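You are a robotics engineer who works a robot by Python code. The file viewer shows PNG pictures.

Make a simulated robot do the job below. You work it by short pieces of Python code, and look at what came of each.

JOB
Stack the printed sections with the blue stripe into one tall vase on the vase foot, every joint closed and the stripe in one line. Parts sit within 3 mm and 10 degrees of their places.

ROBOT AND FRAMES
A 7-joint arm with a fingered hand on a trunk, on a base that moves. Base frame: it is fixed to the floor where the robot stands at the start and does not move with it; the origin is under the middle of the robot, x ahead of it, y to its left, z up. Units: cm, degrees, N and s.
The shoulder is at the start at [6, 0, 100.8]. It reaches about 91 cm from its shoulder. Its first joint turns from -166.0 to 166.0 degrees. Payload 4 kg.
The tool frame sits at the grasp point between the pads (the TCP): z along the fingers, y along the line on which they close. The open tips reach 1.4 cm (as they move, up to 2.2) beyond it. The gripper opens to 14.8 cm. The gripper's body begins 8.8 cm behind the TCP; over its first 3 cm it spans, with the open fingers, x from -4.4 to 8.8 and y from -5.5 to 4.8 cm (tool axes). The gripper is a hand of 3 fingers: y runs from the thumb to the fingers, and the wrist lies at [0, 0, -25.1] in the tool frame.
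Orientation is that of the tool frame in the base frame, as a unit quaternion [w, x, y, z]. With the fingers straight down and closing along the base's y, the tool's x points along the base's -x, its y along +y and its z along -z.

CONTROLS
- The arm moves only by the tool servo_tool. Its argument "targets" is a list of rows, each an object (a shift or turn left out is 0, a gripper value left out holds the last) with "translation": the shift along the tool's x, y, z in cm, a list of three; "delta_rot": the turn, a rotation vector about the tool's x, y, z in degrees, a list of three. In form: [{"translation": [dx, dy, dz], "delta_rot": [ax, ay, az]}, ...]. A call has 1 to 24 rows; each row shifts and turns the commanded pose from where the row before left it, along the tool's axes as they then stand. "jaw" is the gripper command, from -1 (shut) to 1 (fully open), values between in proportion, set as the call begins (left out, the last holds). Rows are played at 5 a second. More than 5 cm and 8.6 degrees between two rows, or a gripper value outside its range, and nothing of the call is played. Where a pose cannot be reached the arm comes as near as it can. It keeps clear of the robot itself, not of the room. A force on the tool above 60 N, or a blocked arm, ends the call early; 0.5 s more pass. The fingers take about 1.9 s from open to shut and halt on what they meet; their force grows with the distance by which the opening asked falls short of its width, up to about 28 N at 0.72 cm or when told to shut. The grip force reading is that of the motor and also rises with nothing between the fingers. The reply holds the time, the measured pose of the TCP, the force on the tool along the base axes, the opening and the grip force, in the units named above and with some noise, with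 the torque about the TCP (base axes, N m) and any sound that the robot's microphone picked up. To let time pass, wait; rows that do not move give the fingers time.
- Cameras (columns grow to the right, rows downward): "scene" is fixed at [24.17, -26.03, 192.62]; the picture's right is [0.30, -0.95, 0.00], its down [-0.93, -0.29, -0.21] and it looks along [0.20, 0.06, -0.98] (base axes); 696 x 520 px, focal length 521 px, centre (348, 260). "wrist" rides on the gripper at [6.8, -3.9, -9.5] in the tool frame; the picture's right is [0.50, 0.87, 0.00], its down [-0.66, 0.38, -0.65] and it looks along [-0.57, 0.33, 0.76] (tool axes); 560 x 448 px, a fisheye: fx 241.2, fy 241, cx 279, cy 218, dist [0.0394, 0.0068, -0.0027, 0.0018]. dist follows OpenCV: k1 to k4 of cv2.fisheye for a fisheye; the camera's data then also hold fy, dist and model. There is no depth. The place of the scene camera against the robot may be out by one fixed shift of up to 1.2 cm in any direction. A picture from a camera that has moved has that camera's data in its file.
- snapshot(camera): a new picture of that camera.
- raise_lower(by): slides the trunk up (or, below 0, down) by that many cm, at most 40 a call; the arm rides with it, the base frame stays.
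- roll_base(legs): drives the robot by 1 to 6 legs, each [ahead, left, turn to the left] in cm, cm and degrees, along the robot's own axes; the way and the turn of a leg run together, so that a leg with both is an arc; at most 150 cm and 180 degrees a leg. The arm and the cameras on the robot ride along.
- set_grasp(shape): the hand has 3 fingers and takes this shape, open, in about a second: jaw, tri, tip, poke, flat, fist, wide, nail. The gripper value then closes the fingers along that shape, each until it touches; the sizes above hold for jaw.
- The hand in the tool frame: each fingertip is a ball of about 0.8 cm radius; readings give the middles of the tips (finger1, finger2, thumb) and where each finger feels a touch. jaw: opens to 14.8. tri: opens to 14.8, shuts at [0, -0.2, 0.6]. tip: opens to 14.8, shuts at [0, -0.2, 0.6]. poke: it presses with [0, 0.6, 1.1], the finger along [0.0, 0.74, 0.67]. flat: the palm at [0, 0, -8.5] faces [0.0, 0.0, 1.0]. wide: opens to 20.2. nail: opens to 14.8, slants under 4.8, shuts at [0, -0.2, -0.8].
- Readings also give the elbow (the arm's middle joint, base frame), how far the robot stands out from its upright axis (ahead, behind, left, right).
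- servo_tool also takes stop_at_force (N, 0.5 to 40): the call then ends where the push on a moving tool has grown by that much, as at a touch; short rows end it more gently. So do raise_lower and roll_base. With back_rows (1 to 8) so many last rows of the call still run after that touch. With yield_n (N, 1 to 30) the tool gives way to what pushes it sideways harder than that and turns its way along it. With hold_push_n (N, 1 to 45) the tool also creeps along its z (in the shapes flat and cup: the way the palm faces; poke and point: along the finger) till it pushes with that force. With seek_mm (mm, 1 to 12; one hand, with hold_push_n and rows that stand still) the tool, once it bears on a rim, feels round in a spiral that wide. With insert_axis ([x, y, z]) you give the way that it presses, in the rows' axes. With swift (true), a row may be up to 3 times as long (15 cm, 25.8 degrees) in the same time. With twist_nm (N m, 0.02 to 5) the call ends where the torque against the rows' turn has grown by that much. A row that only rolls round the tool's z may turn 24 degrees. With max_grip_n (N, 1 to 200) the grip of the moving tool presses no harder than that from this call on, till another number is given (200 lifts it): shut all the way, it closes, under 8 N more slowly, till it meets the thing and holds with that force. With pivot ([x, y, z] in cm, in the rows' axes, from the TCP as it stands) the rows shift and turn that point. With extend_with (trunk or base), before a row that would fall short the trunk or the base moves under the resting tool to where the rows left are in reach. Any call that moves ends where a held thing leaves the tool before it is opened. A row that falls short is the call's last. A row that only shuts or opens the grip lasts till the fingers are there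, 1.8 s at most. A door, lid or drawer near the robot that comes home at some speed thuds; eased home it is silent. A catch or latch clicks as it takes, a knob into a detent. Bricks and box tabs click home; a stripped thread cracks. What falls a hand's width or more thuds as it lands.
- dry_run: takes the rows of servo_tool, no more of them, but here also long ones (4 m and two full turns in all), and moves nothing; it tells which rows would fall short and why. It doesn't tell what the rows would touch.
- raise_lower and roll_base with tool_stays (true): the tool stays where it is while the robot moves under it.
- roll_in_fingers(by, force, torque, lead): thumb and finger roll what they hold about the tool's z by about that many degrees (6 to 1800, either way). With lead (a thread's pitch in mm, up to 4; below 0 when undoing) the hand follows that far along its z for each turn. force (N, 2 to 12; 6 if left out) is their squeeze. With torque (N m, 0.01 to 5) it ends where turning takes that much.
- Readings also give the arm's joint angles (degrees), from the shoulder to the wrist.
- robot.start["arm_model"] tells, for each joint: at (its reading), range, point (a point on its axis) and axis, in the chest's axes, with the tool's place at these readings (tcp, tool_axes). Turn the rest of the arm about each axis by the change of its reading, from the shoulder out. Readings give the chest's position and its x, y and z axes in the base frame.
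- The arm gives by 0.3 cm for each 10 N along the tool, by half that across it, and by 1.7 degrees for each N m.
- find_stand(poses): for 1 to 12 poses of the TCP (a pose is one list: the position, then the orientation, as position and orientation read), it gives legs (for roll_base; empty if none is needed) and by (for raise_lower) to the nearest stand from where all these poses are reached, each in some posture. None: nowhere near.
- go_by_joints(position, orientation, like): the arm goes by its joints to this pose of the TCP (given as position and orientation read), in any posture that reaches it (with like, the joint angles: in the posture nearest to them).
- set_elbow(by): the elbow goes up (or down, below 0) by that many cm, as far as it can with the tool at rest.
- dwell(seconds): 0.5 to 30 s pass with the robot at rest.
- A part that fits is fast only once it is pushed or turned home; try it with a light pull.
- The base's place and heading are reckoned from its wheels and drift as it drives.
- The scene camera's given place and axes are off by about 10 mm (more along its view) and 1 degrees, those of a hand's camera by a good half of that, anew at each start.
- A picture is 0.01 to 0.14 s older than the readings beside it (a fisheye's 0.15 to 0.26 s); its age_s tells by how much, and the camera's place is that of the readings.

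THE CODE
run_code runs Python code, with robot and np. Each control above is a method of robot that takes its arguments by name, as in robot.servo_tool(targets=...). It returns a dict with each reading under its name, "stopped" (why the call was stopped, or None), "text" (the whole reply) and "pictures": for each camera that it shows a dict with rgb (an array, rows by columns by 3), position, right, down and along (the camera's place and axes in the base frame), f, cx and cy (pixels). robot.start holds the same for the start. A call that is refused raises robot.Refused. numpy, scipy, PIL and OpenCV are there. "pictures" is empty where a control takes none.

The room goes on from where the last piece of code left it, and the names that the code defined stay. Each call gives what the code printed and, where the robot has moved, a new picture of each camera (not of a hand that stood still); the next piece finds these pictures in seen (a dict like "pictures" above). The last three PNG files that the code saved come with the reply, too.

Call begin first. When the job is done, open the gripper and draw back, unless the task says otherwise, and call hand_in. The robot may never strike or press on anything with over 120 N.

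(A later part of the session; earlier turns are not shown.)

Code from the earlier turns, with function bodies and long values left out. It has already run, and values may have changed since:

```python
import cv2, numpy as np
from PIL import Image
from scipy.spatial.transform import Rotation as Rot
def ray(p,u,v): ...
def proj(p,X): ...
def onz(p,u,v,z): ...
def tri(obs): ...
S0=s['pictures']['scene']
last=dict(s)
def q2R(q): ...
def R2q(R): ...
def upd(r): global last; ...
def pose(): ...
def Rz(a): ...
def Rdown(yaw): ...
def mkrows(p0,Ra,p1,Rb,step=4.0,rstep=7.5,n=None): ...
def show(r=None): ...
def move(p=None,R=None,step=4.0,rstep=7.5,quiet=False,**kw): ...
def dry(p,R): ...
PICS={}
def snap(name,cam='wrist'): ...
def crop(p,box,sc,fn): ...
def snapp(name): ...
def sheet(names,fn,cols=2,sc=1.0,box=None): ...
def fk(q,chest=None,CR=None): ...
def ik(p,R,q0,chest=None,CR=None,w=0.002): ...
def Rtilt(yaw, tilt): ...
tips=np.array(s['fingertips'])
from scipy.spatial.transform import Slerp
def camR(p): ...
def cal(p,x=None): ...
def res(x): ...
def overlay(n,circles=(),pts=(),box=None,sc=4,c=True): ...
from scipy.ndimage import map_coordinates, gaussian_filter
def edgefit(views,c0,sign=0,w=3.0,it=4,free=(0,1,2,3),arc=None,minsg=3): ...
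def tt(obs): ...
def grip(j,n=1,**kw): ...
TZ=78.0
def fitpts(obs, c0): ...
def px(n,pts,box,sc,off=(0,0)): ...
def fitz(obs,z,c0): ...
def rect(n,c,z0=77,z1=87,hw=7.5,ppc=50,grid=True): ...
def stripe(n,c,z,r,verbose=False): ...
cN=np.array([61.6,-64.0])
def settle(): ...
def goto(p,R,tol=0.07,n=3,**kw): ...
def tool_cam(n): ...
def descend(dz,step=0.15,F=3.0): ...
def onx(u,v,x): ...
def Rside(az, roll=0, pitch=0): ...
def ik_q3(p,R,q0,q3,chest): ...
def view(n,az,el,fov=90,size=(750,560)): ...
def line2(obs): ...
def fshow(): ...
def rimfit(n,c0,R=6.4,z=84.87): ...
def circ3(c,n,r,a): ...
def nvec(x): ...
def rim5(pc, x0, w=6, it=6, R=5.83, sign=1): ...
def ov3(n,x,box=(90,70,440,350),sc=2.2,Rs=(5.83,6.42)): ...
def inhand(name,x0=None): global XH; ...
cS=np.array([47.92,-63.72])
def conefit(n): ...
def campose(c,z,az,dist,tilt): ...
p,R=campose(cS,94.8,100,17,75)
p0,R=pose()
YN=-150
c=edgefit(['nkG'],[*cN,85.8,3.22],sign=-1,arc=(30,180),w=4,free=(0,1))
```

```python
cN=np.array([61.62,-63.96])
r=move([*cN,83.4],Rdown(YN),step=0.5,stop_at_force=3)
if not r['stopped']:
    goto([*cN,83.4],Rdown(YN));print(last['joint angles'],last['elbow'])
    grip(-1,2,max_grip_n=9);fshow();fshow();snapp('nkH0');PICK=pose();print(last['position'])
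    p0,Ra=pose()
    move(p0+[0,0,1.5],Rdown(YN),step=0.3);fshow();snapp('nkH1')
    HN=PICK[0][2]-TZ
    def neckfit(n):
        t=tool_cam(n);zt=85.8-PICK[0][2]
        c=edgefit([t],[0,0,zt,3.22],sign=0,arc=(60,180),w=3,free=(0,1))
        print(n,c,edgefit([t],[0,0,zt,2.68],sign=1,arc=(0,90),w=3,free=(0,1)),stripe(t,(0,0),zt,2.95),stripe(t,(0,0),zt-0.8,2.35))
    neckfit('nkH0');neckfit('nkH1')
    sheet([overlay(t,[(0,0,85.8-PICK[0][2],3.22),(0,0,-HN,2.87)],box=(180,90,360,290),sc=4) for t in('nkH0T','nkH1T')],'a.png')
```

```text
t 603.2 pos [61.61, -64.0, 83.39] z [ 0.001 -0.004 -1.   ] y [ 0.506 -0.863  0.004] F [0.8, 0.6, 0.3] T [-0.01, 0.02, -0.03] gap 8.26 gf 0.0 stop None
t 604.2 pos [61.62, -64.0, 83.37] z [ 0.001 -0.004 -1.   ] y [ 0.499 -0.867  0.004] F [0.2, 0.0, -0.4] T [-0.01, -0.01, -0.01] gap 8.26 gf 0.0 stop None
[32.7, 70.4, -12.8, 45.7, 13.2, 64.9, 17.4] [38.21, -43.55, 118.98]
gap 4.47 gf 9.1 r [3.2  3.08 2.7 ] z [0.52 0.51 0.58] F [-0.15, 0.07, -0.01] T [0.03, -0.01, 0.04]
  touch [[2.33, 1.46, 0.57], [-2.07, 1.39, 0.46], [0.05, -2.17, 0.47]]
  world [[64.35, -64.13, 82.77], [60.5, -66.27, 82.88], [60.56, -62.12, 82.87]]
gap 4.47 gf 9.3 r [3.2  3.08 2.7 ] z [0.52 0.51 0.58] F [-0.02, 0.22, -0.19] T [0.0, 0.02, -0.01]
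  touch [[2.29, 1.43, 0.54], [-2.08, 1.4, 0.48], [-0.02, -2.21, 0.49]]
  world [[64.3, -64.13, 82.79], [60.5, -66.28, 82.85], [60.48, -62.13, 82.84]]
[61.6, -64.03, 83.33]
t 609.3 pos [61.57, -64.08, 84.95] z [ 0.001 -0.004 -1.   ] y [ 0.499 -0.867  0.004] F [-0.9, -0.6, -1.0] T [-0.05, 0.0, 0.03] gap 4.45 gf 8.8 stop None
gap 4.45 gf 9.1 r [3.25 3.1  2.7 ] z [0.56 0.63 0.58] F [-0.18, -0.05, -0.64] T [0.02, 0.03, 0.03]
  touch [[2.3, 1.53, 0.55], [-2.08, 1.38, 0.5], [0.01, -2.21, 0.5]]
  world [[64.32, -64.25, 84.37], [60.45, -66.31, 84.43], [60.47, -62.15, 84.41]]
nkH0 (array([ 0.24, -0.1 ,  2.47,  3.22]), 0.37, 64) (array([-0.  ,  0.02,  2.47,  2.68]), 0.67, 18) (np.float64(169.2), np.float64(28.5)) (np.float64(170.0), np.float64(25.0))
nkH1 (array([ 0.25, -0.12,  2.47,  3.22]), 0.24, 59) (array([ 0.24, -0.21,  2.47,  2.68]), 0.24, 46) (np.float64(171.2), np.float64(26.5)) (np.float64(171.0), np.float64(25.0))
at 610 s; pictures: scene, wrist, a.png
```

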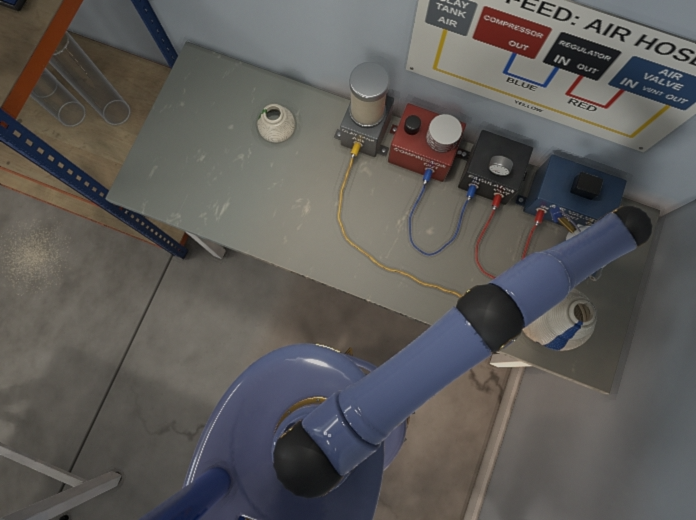

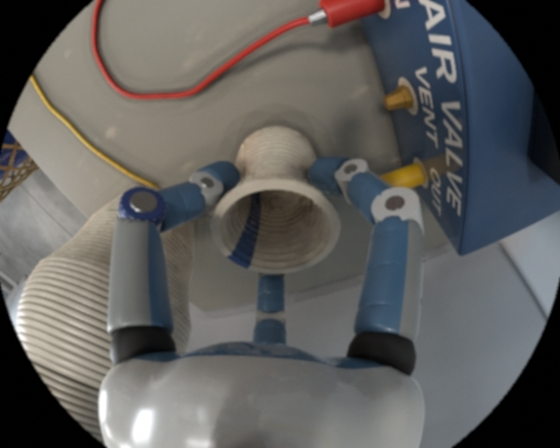

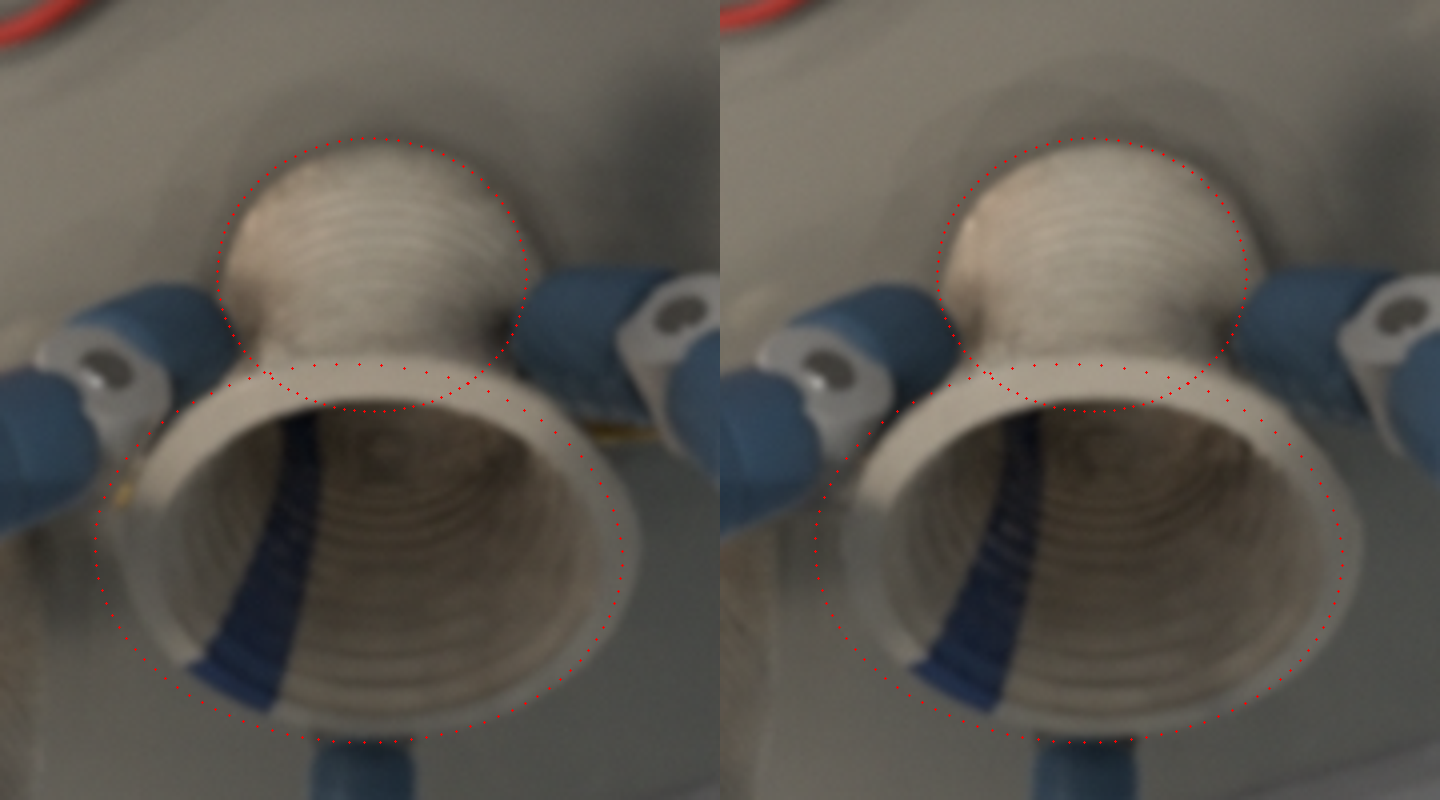

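```python
move([61.6,-64,88],Rdown(YN),step=0.8,quiet=True)
r=move([61.3,-49,90],Rdown(YN),step=1.0,stop_at_force=4)
move([56,-46,109.5],Rdown(YN),step=1.5);settle();snapp('nkH2');fshow()
t=tool_cam('nkH2');neckfit('nkH2')
print('base',edgefit([t],[0.1,-0.2,-HN+0.1,2.85],sign=-1,arc=(0,75),w=3,free=(0,1)),edgefit([t],[0.1,-0.2,-HN+0.1,2.85],sign=-1,arc=(0,85),w=3,free=(0,1,3)))
ct=edgefit([t],[0.25,-0.12,2.47,3.22],sign=0,arc=(60,180),w=3,free=(0,1))[0][:2]
print(stripe(t,ct,2.47,2.95),stripe(t,ct,1.67,2.35),stripe('nkH1T',(0.25,-0.13),2.47,2.95))
sheet([overlay(t,[(*ct,2.47,3.22),(0.1,-0.2,-HN,2.85)],box=(180,90,360,290),sc=5)],'a.png',cols=1)
```

```text
t 618.1 pos [61.41, -48.98, 89.91] z [-0.004  0.001 -1.   ] y [ 0.502 -0.865 -0.003] F [-0.3, 0.7, -1.2] T [-0.01, 0.01, -0.03] gap 4.32 gf 8.8 stop None
t 621.4 pos [55.96, -46.06, 109.66] z [-0.002  0.001 -1.   ] y [ 0.502 -0.865 -0.002] F [1.2, 0.0, -0.8] T [0.03, 0.01, -0.03] gap 4.34 gf 9.4 stop None
gap 4.34 gf 9.0 r [3.39 3.16 2.69] z [0.66 0.6  0.57] F [-0.01, 0.06, -1.1] T [0.02, 0.03, 0.02]
  touch [[2.28, 1.57, 0.45], [-2.23, 1.46, 0.56], [-0.02, -2.16, 0.45]]
  world [[58.72, -46.27, 109.19], [54.76, -48.44, 109.09], [54.86, -44.2, 109.21]]
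nkH2 (array([ 0.24, -0.18,  2.47,  3.22]), 0.24, 46) (array([ 0.04, -0.08,  2.47,  2.68]), 0.62, 19) (np.float64(171.2), np.float64(29.5)) (np.float64(172.8), np.float64(25.5))
base (array([ 0.11, -0.32, -5.23,  2.85]), 0.26, 50) (array([ 0.  , -0.39, -5.23,  2.95]), 0.01, 57)
(np.float64(167.5), np.float64(25.0)) (np.float64(167.2), np.float64(24.5)) (np.float64(167.2), np.float64(24.5))
at 623 s; pictures: scene, wrist, a.png
```

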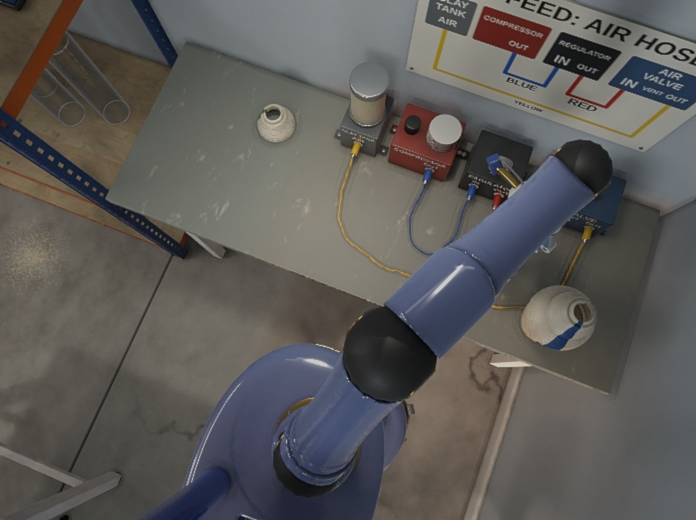

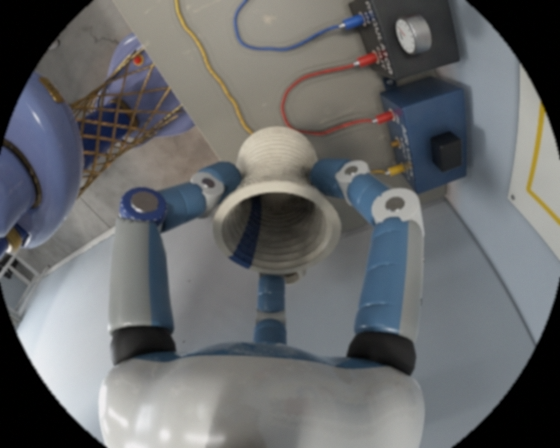

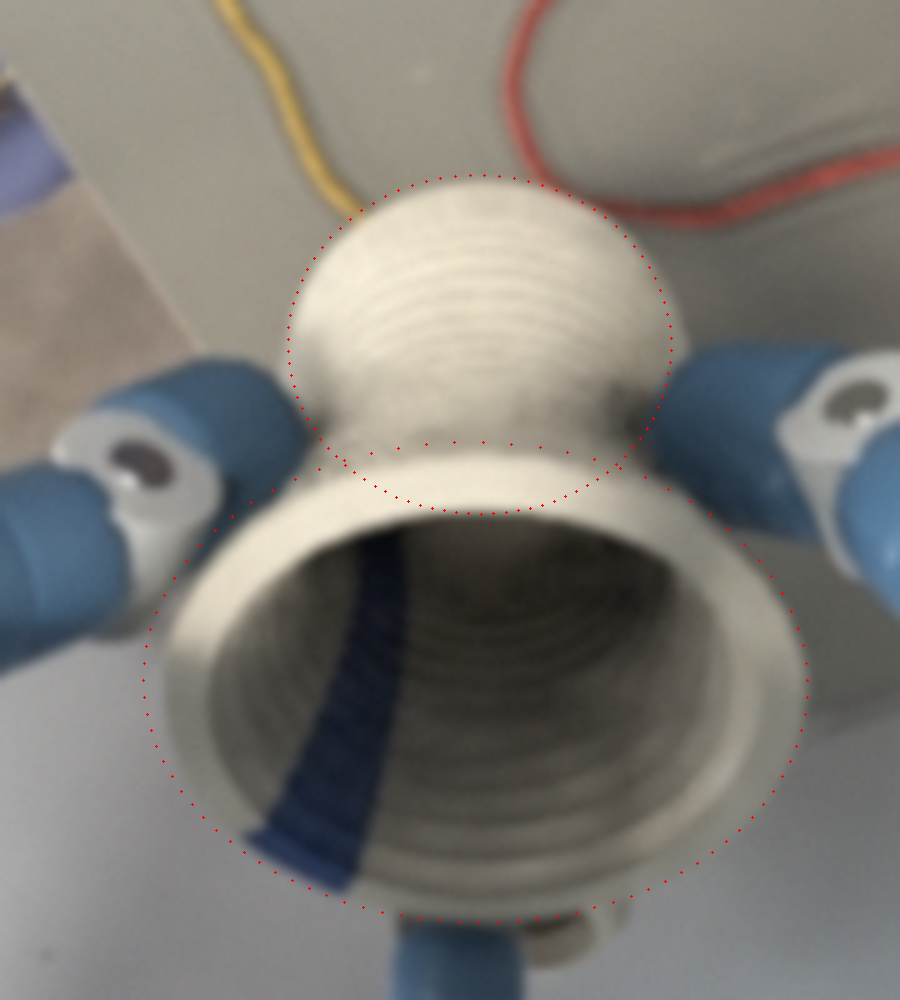

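```python
RP=Rdown(-167.4)
off=RP@np.array([0.14,0.30,0]);print(off)
move([52,-55,110.5],RP,step=1.5,quiet=True)
goto([44.5,-66.5,110.5],RP,step=1.2);snapp('stC4');print(last['joint angles'],last['elbow'])
print(edgefit(['stC4'],[47.75,-63.77,101.05,1.76],sign=1,arc=(0,90),w=3,free=(0,1)))
Image.fromarray(overlay('stC4',[(47.75,-63.77,101.05,1.76)],box=(170,10,380,200),sc=5)).save('a.png')
```

```text
[ 0.20207132 -0.26223497  0.        ]
t 630.1 pos [44.51, -66.45, 110.49] z [-0.003  0.006 -1.   ] y [ 0.223 -0.975 -0.006] F [0.9, 0.1, -0.5] T [0.0, -0.01, 0.02] gap 4.46 gf 9.0 stop None
[37.1, 33.1, -23.3, 68.6, 12.7, 81.0, 18.3] [27.22, -39.1, 137.27]
(array([ 47.67, -63.67, 101.05,   1.76]), 0.23, 60)
at 631 s; pictures: scene, wrist, a.png
```

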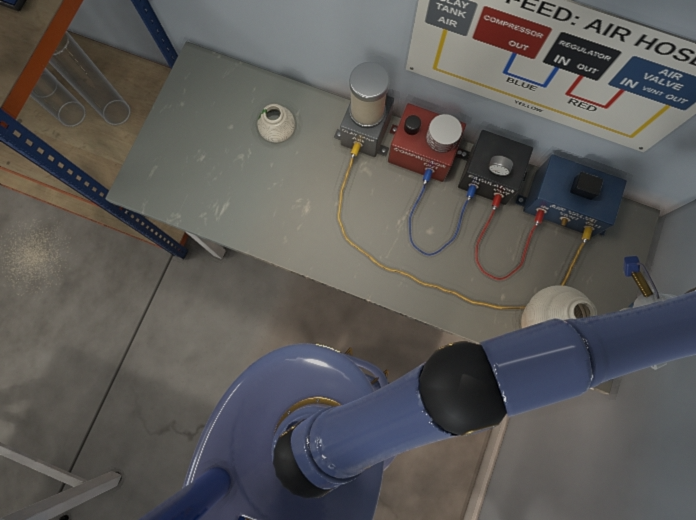

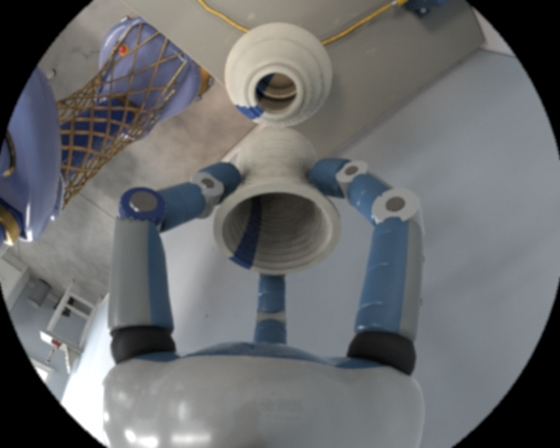

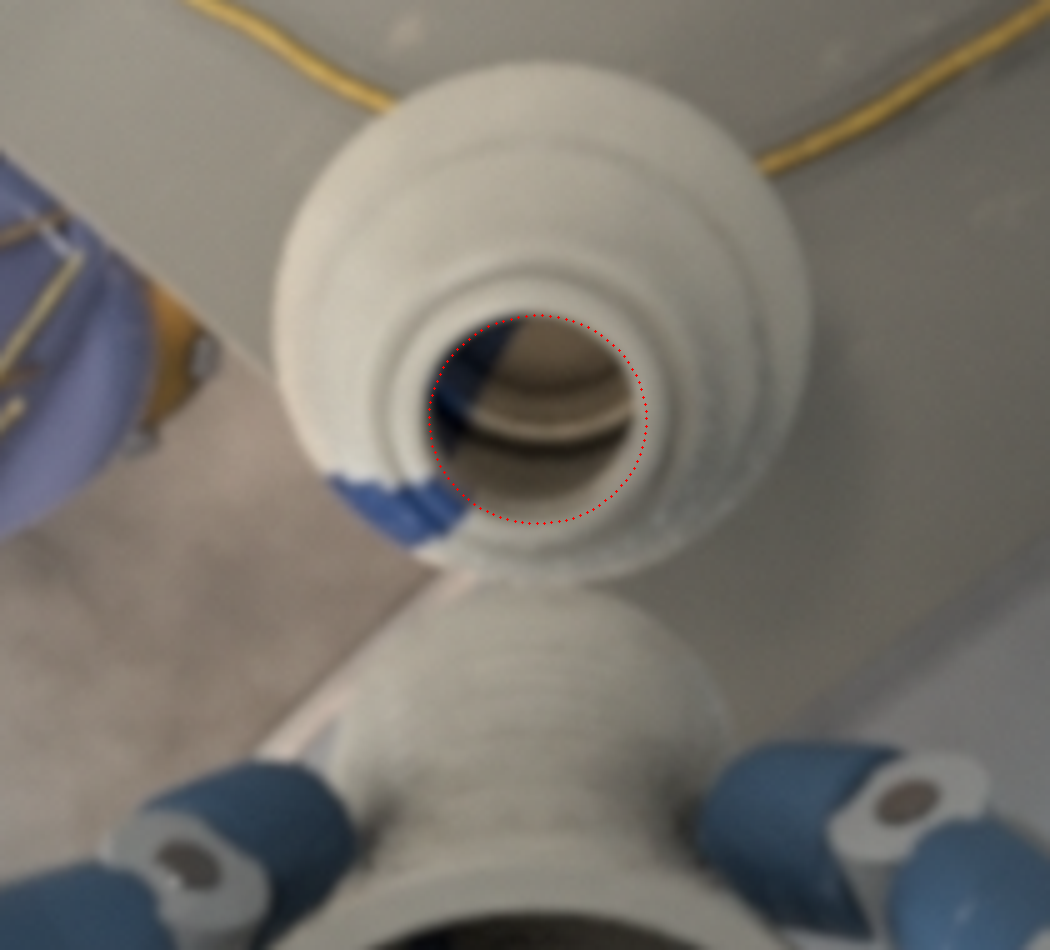

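```python
tp=np.array([47.77,-63.72])-off[:2]
move([*tp,110.5],RP,step=1,quiet=True)
goto([*tp,107.5],RP,step=0.6,tol=0.05,n=4)
snapp('nkP0')
r=descend(2.5,step=0.12,F=2.5)
snapp('nkP')
sheet(['nkP0','nkP'],'a.png',sc=3.5,box=(180,50,380,290))
```

```text
t 635.0 pos [47.59, -63.46, 107.53] z [ 0.    -0.004 -1.   ] y [ 0.221 -0.975  0.004] F [-0.1, -0.9, -0.5] T [-0.01, -0.03, 0.01] gap 4.46 gf 9.0 stop None
stopped in row 20: the force on the tool changed by as much as was asked; the commanded pose now lies on the row's line, as far along as the tool got [] | pos [47.54, -63.61, 105.39] F [0.36, 0.5, 0.19] T [-0.04, -0.03, -0.04] gap 4.53 [[2.26, 1.56, 0.44], [-2.06, 1.53, 0.48], [0.01, -2.14, 0.5]]
at 641 s; pictures: scene, wrist, a.png
```

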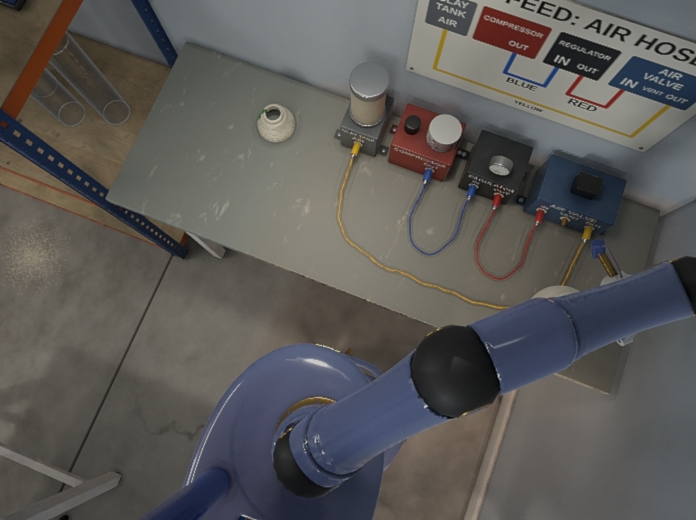

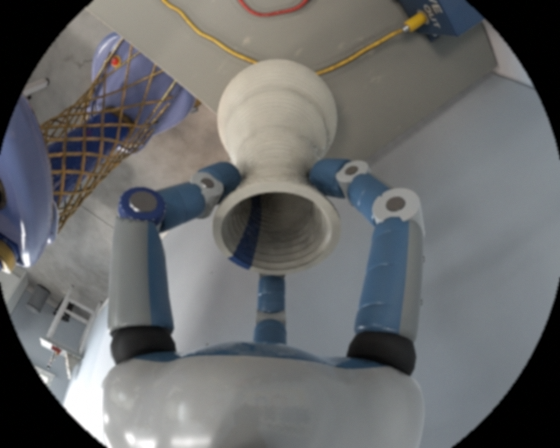

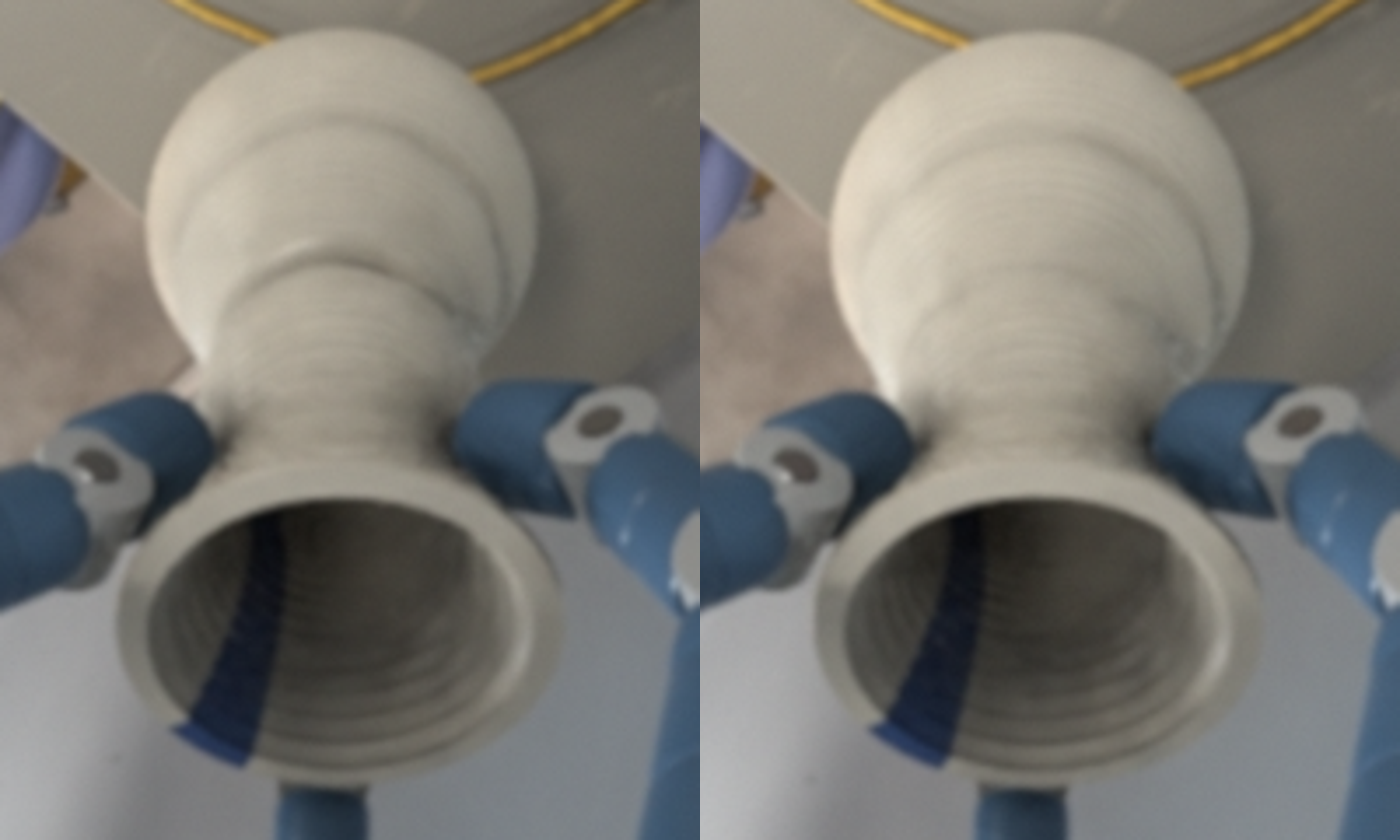

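```python
r=descend(0.4,step=0.08,F=4)
r=grip(0.5,3);r=settle();print(r['finger_gap'],r['mean force'],r.get('touch'))
p0,Ra=pose()
move([p0[0],p0[1],113],Ra,step=0.6,stop_at_force=3)
grip(1,1);print(last['joint angles'])
V=[]
for yaw in (-245,-155,-65,25):
    move([47.8,-63.7,114],Rdown(yaw),quiet=True);settle();snapp(f'st4m{yaw}');V.append(f'st4m{yaw}');print(last['position'],last['joint angles'][6])
c=edgefit(V,[47.8,-63.7,107.8,3.2],sign=0,arc=(90,180),w=4);print('neck top',c,[stripe(n,c[0][:2],c[0][2],2.95) for n in V])
print('neck inner',edgefit(V,[47.8,-63.7,c[0][2],2.65],sign=1,arc=(0,70),w=3,free=(0,1,3)))
print('shoulder outline',edgefit(V,[*cS,90.3,6.45],sign=-1,arc=(0,70),w=3,free=(0,1,3)))
sheet([overlay(n,[(*c[0],)],box=(190,50,360,210),sc=4.4) for n in V],'a.png')
```

```text
stopped in row 4: the force on the tool changed by as much as was asked; the commanded pose now lies on the row's line, as far along as the tool got [] | pos [47.45, -63.52, 105.23] F [0.68, 0.13, 1.37] T [0.0, -0.01, -0.01] gap 4.56 [[2.31, 1.68, 0.51], [-2.07, 1.44, 0.51], [-0.04, -2.14, 0.48]]
11.12 [0.16, 0.25, 0.4] None
t 650.0 pos [47.59, -63.59, 113.07] z [-0.     0.004 -1.   ] y [ 0.213 -0.977 -0.004] F [0.3, 0.4, 0.7] T [-0.02, 0.03, -0.03] gap 11.12 gf 0.0 stop None
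[33.2, 32.3, -22.8, 65.1, 12.1, 85.0, 23.8]
[47.8, -63.55, 114.02] 96.4
[47.63, -63.8, 114.02] 12.0
[47.92, -63.69, 114.11] -72.3
[47.85, -63.78, 114.01] -156.6
neck top (array([ 47.72, -63.97, 107.51,   3.31]), 0.47, 193) [(np.float64(177.0), np.float64(23.0)), (np.float64(181.2), np.float64(21.5)), (np.float64(179.2), np.float64(21.5)), (np.float64(178.0), np.float64(25.0))]
neck inner (array([ 47.63, -63.92, 107.51,   2.56]), 0.56, 148)
shoulder outline (array([ 47.82, -63.89,  90.3 ,   6.45]), 0.26, 153)
at 666 s; pictures: scene, wrist, a.png
```

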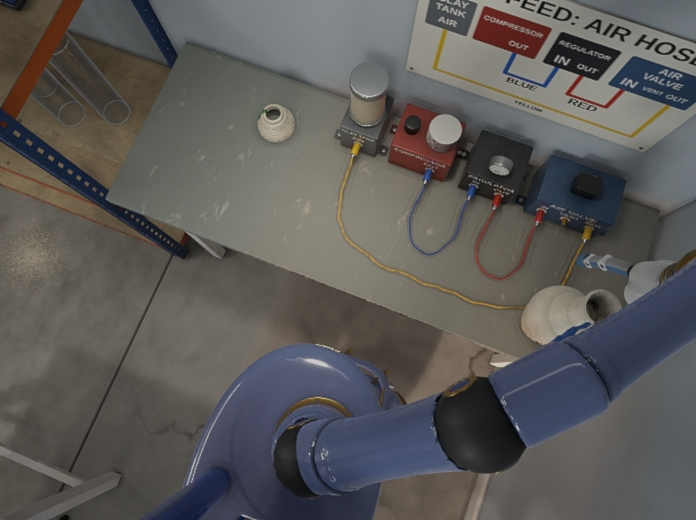

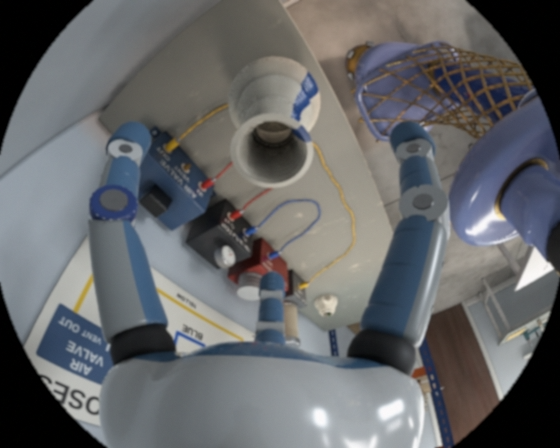

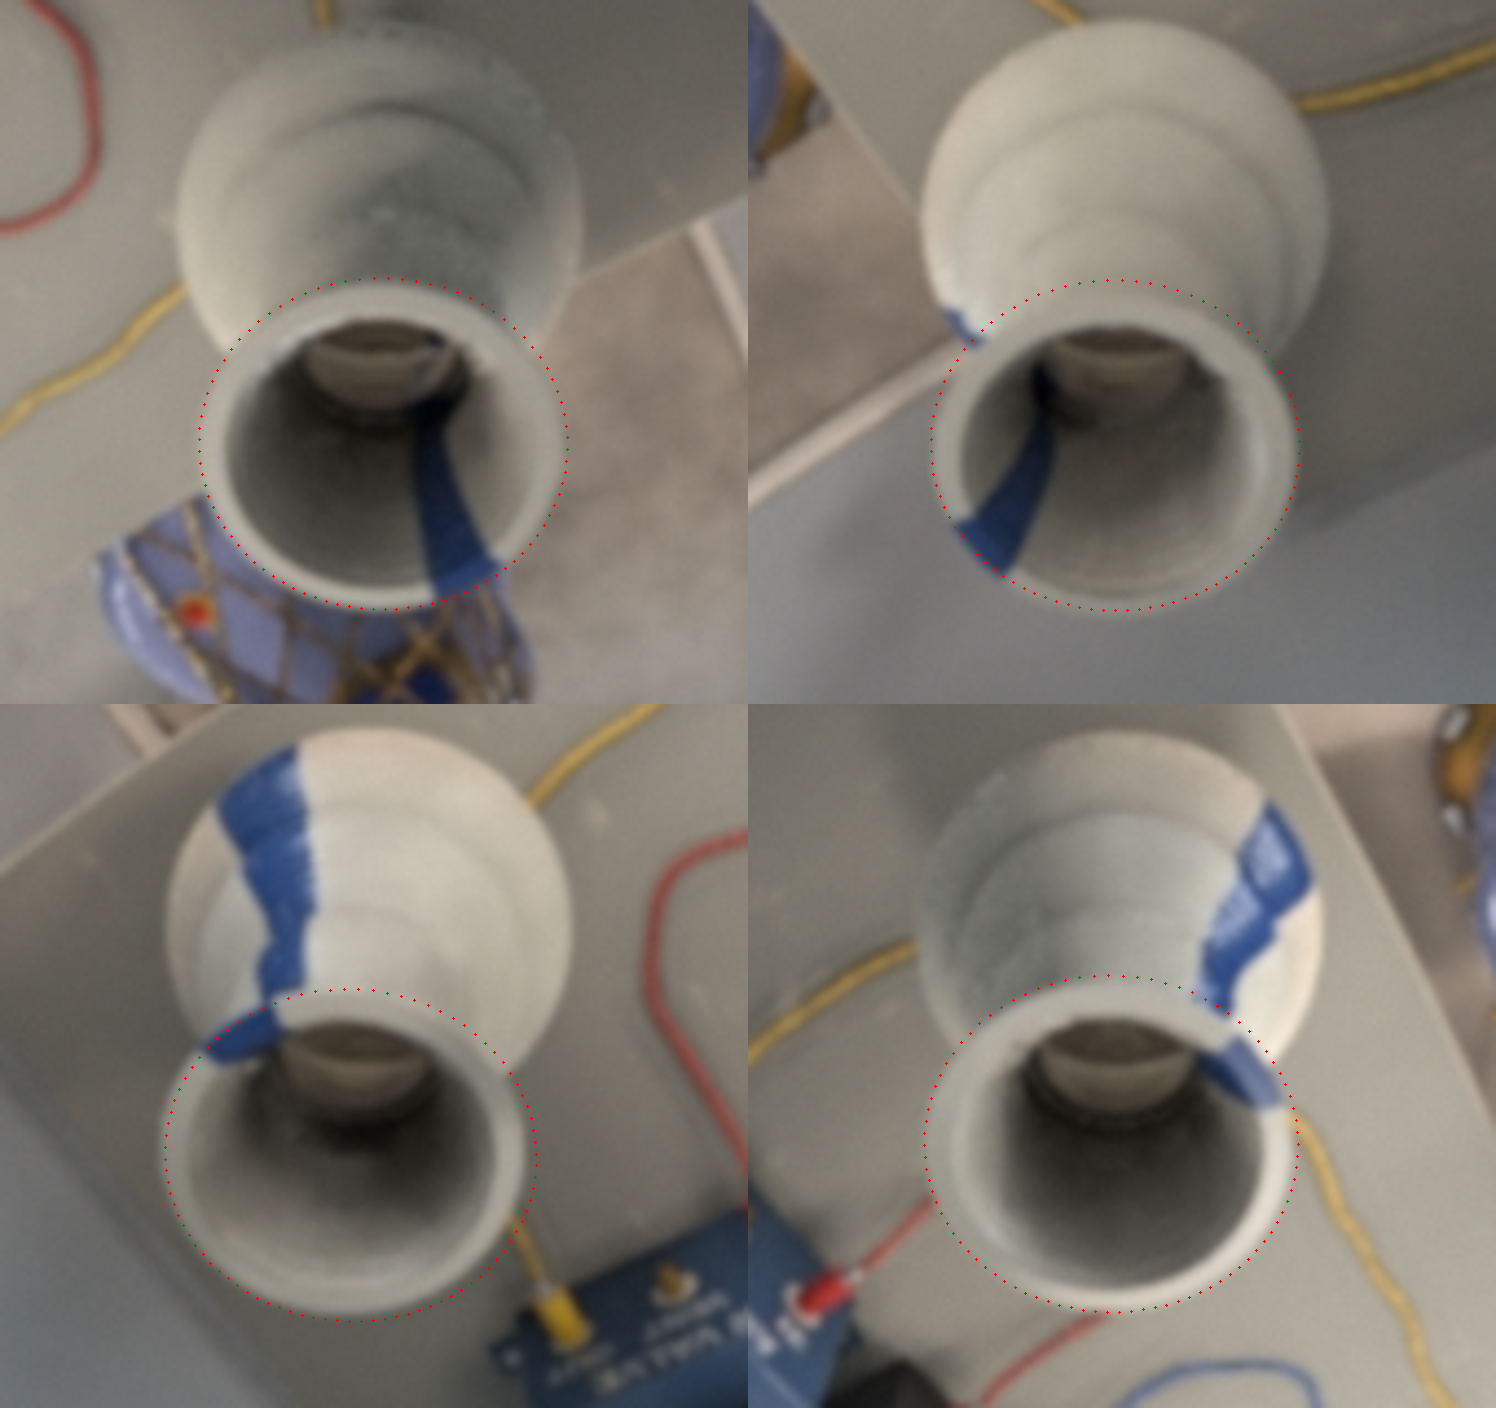

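```python
move([48,-50,116],Rdown(-40),quiet=True)
move([48,-40,112],Rdown(-110),quiet=True)
cV=np.array([47.8,-63.82])
p,R=campose(cV,94,92,29,48)
move(p+[0,4,6],R,step=2,rstep=6,quiet=True);move(p,R,step=1.5);print(last['joint angles'],last['elbow'])
for i in range(3): snapp(f'fa{i}')
p2,R2=campose(cV,94,180,29,48);dry(p2,R2)
sheet([rect('fa0',cV,z0=76,z1=110,hw=9,ppc=36)],'a.png',cols=1)
```

```text
tcp [ 47.2 -48.2  93.6] tips dist,z [(19.2, 90.2), (9.7, 99.4), (19.4, 90.2)]
t 674.1 pos [46.99, -48.25, 93.58] z [ 0.025 -0.745 -0.667] y [ 0.877 -0.304  0.373] F [-0.9, -0.3, 0.4] T [-0.01, 0.01, -0.02] gap 14.81 gf 0.0 stop None
[5.1, 29.3, -2.5, 127.7, -77.7, 47.6, 88.9] [30.78, -27.03, 138.53]
tcp [ 32.2 -63.9  93.6] tips dist,z [(19.2, 90.2), (9.7, 99.4), (19.4, 90.2)]
would fall short: row 3, 4, 5, 6, 7, 8 (row 3: joint 4 at its end (1 is at the shoulder); short by 1.9 cm and 8.0 degrees; another posture of the arm reaches the last pose; with extend_with the robot looks for a place from which the rows are in reach)
fingertips at the last pose, as now bent (base frame): [[29.9, -57.0, 90.1], [38.2, -64.1, 99.2], [30.0, -71.2, 90.1]]
at 676 s; pictures: scene, wrist, a.png
```

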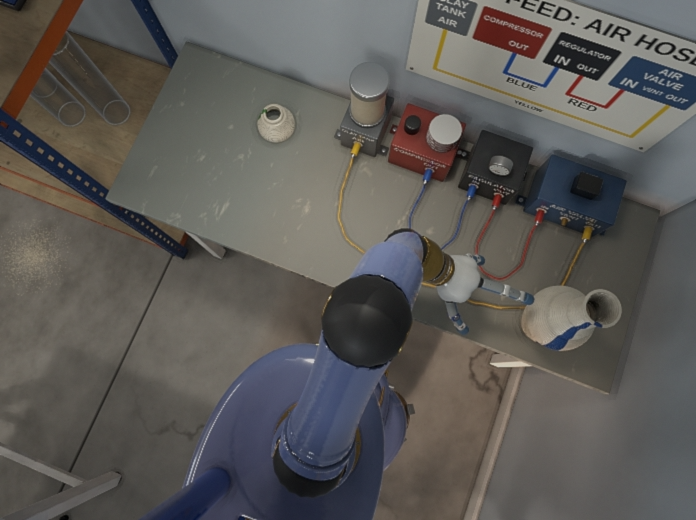

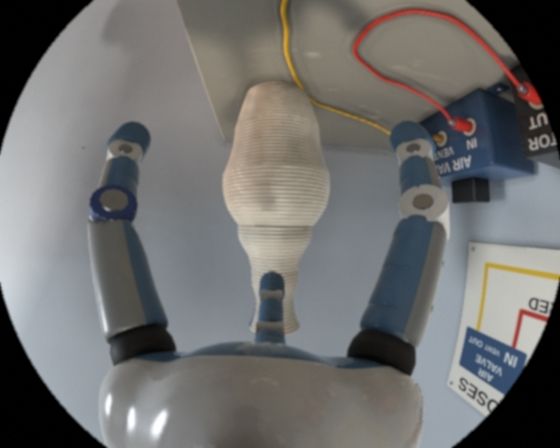

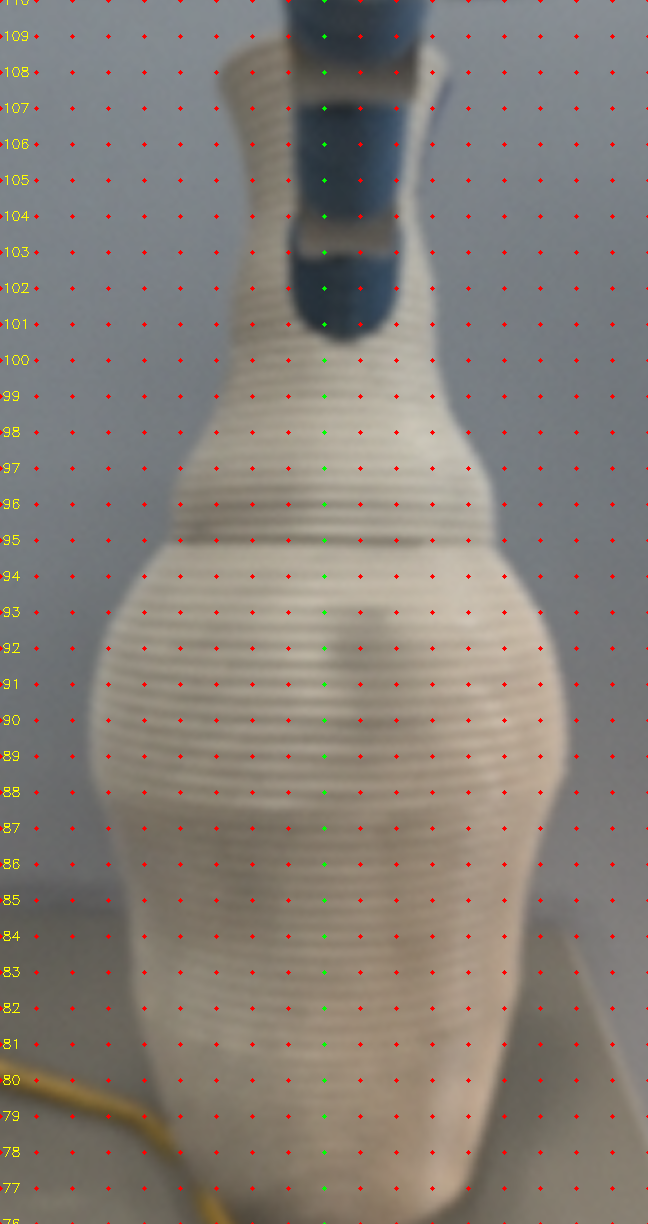

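```python
PZ=[78,83,85.5,87,88.5,90,92,93.5,94.8,96,97,98.5,100,101.5,103,104.5,106,107.5]
PRr=[4.1,5.3,5.55,6.0,6.5,6.55,6.2,5.5,4.6,4.5,4.1,3.3,2.9,2.8,2.5,2.3,2.6,3.2]
BANDS={'foot':(78.8,82.2),'ring':(83.5,87.5),'shoulder':(89.3,93.8),'cone':(95.2,99.3),'neck':(100.8,106.8)}
def centres(n,c,plot=False):
    ppc=40;hw=9;z0,z1=77,109
    im=gaussian_filter(rect(n,c,z0=z0,z1=z1,hw=hw,ppc=ppc,grid=False).astype(float),(8,2,0))
    g=np.linalg.norm(np.gradient(np.log(im+5),axis=1),axis=2)
    out=[]
    for z in np.arange(78.5,107.3,0.25):
        row=int((z1-z)*ppc);r=np.interp(z,PZ,PRr);e=[]
        for sg in(-1,1):
            a=int((hw+sg*r-0.7)*ppc);b=int((hw+sg*r+0.7)*ppc);e.append((a+g[row,a:b].argmax())/ppc-hw)
        out.append((z,(e[0]+e[1])/2,(e[1]-e[0])/2))
    out=np.array(out);res={}
    for k,(a,b) in BANDS.items():
        m=(out[:,0]>=a)&(out[:,0]<=b);res[k]=(round(float(np.median(out[m,1])),2),round(float(np.degrees(np.polyfit(out[m,0],out[m,1],1)[0])),1))
    return res,out
for i in range(3): print(centres(f'fa{i}',cV)[0])
for az,tilt,z in ((170,35,98),(160,38,97),(150,42,96)):
    p2,R2=campose(cV,z,az,28,tilt);dry(p2,R2)
```

```text
{'foot': (0.05, -0.9), 'ring': (0.05, -0.4), 'shoulder': (0.1, -0.3), 'cone': (0.23, 0.7), 'neck': (-0.07, -0.5)}
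{'foot': (0.04, -0.8), 'ring': (0.05, -0.1), 'shoulder': (0.1, -0.2), 'cone': (0.24, 0.4), 'neck': (-0.06, -0.4)}
{'foot': (0.05, -0.7), 'ring': (0.05, -0.4), 'shoulder': (0.1, -0.2), 'cone': (0.24, 0.6), 'neck': (-0.07, -0.7)}
tcp [ 33.  -61.3  94.6] tips dist,z [(19.3, 91.8), (8.0, 98.9), (19.5, 91.8)]
would fall short: row 4, 5 (row 4: joint 4 at its end (1 is at the shoulder); short by 1.9 cm and 8.0 degrees; another posture of the arm reaches the last pose; with extend_with the robot looks for a place from which the rows are in reach)
fingertips at the last pose, as now bent (base frame): [[31.3, -53.9, 91.7], [40.0, -62.7, 98.8], [28.8, -67.9, 91.7]]
tcp [ 33.8 -58.8  94.3] tips dist,z [(19.0, 91.3), (8.1, 99.0), (19.2, 91.3)]
would fall short: row 4, 5, 6, 7, 8 (row 4: joint 4 at its end (1 is at the shoulder); short by 1.9 cm and 8.0 degrees; another posture of the arm reaches the last pose; with extend_with the robot looks for a place from which the rows are in reach)
fingertips at the last pose, as now bent (base frame): [[33.6, -51.3, 91.3], [40.3, -61.3, 98.8], [28.7, -64.7, 91.3]]
tcp [ 35.  -56.5  94.2] tips dist,z [(18.7, 91.0), (8.3, 99.3), (18.8, 91.1)]
would fall short: row 4, 5, 6, 7, 8 (row 4: joint 4 at its end (1 is at the shoulder); short by 1.4 cm and 6.0 degrees; the last pose is in reach with the trunk moved by -5.0 cm; with extend_with the robot looks for a place from which the rows are in reach)
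fingertips at the last pose, as now bent (base frame): [[36.3, -49.2, 91.0], [40.7, -59.9, 99.2], [29.2, -61.5, 91.0]]
at 676 s; pictures: scene, wrist
```

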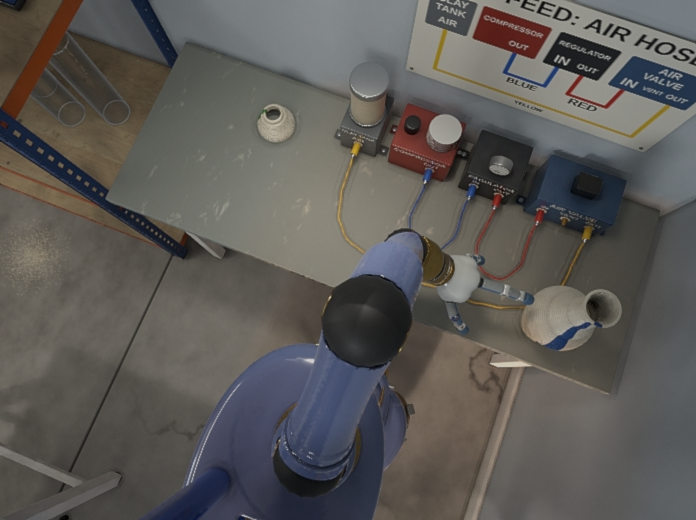

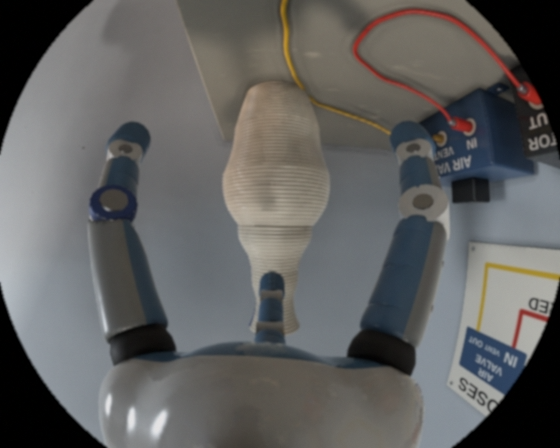

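```python
def campose2(c,z,az,dist,tilt,dyaw):
    R=Rtilt(az-210+dyaw,tilt)
    cam=np.array([c[0]+dist*np.cos(np.radians(az)),c[1]+dist*np.sin(np.radians(az)),z])
    p=cam-R@np.array([7.55,-4.25,-10.2]);T=p+tips@R.T
    print('tcp',p.round(1),'tips dist,z',[(round(float(np.hypot(*(t[:2]-c))),1),round(float(t[2]),1)) for t in T])
    return p,R
def clear_path(pa,Ra,pb,Rb):
    sl=Slerp([0,1],Rot.from_matrix([Ra,Rb]));m=99
    H=np.vstack([tips,tips*[.85,.85,0]+[0,0,-5],[[7.5,-4.3,-10]],[[0,0,-9]]]);rad=np.r_[[1]*3,[1.3]*3,2.5,5]
    for a in np.linspace(0,1,25):
        X=pa+(pb-pa)*a+H@sl(a).as_matrix().T
        for x,rr in zip(X,rad):
            zz=np.linspace(78,107.7,40);m=min(m,np.hypot(np.hypot(*(x[:2]-cV))-np.interp(zz,PZ,PRr),x[2]-zz).min()-rr)
    return round(m,1)
def safemove(p,R,**kw):
    p=np.array(p,float);c=clear_path(*pose(),p,R);print('clearance',c)
    assert c>2.0
    return move(p,R,**kw)
p,R=campose2(cV,95,90,29,48,15);safemove(p,R,step=1.5,rstep=5)
for i in range(2): snapp(f'fb{i}');print(centres(f'fb{i}',cV)[0])
safemove([46,-43,104],Rdown(-90),step=2,rstep=6)
safemove([35,-47,104],Rdown(-50),step=2,rstep=6)
safemove([30,-60,102],Rdown(-25),step=2,rstep=6);print(last['joint angles'],last['elbow'])
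p2,R2=campose2(cV,98,178,29,35,15);dry(p2,R2);print(clear_path(*pose(),p2,R2))
```

```text
tcp [ 51.2 -47.8  94.6] tips dist,z [(22.2, 91.2), (11.5, 100.4), (17.0, 91.2)]
clearance 5.1
t 676.6 pos [51.2, -47.85, 94.49] z [ 0.189 -0.718 -0.67 ] y [ 0.926 -0.098  0.365] F [0.4, 0.3, 0.3] T [0.01, -0.02, 0.0] gap 14.81 gf 0.1 stop None
{'foot': (-0.05, -0.6), 'ring': (0.01, 3.4), 'shoulder': (0.04, -0.1), 'cone': (0.2, 0.5), 'neck': (0.26, -0.9)}
{'foot': (-0.05, -0.6), 'ring': (-0.01, 3.5), 'shoulder': (0.03, -0.2), 'cone': (0.2, 0.6), 'neck': (0.23, -0.5)}
clearance 7.0
t 679.9 pos [45.99, -43.03, 104.13] z [ 0.004  0.001 -1.   ] y [ 1.    -0.     0.004] F [0.5, -0.8, -0.4] T [-0.03, 0.01, 0.01] gap 14.81 gf 0.0 stop None
clearance 9.9
t 681.6 pos [35.07, -46.8, 104.1] z [-0.002  0.001 -1.   ] y [ 0.765  0.644 -0.001] F [0.1, 0.7, -0.6] T [0.0, 0.0, -0.01] gap 14.81 gf 0.0 stop None
clearance 6.8
t 683.6 pos [29.68, -60.25, 101.91] z [ 0.002  0.002 -1.   ] y [0.429 0.903 0.002] F [0.3, 0.1, -0.1] T [0.03, 0.02, -0.01] gap 14.81 gf 0.1 stop None
[66.7, 13.5, 5.4, 112.3, -1.4, 54.2, -125.3] [15.76, -35.8, 143.2]
tcp [ 31.5 -60.   94.6] tips dist,z [(23.1, 91.8), (10.9, 98.9), (18.1, 91.8)]
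every row is in reach
fingertips at the last pose, as now bent (base frame): [[27.1, -53.7, 91.7], [38.5, -58.3, 98.7], [30.3, -67.6, 91.7]]
6.0
at 684 s; pictures: scene, wrist
```

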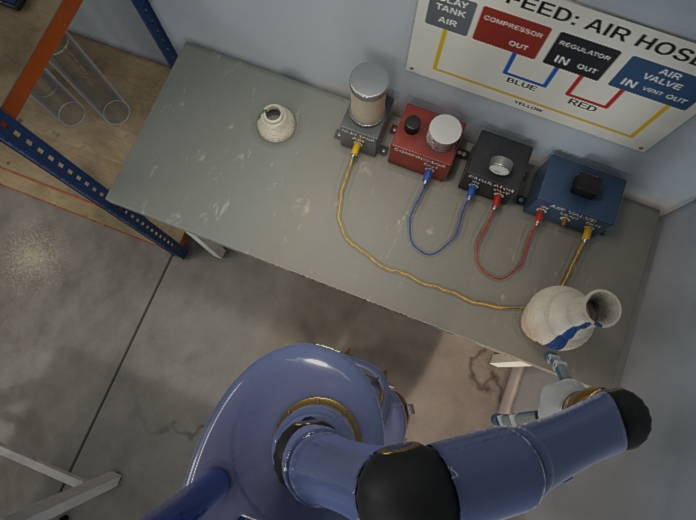

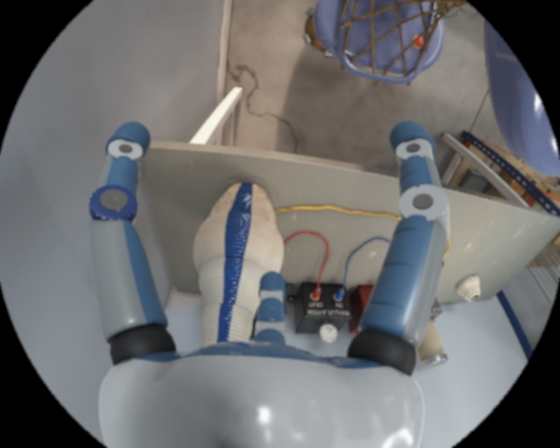

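```python
p2,R2=campose2(cV,97,178,29,45,15)
safemove(p2,R2,step=1.5,rstep=5);print(last['joint angles'],last['elbow'])
for i in range(2): snapp(f'fc{i}');print(centres(f'fc{i}',cV)[0])
sheet([rect('fb0',cV,z0=76,z1=110,hw=9,ppc=36),rect('fc0',cV,z0=76,z1=110,hw=9,ppc=36)],'a.png',cols=2)
```

```text
tcp [ 31.8 -59.9  95.9] tips dist,z [(22.4, 92.6), (11.3, 101.4), (17.2, 92.6)]
clearance 6.7
t 686.1 pos [32.16, -59.77, 96.03] z [ 0.685  0.158 -0.711] y [0.148 0.926 0.348] F [0.2, -0.3, 0.6] T [0.02, -0.05, 0.01] gap 14.81 gf 0.0 stop None
[127.8, 39.6, 53.2, 121.0, 22.8, 38.4, -173.0] [-0.58, -45.32, 135.51]
{'foot': (0.1, 0.4), 'ring': (0.15, -0.4), 'shoulder': (-0.04, -1.2), 'cone': (0.04, 0.2), 'neck': (0.24, -3.0)}
{'foot': (0.06, 0.4), 'ring': (0.13, -0.4), 'shoulder': (-0.12, -0.5), 'cone': (0.0, 0.5), 'neck': (0.22, -2.9)}
at 687 s; pictures: scene, wrist, a.png
```

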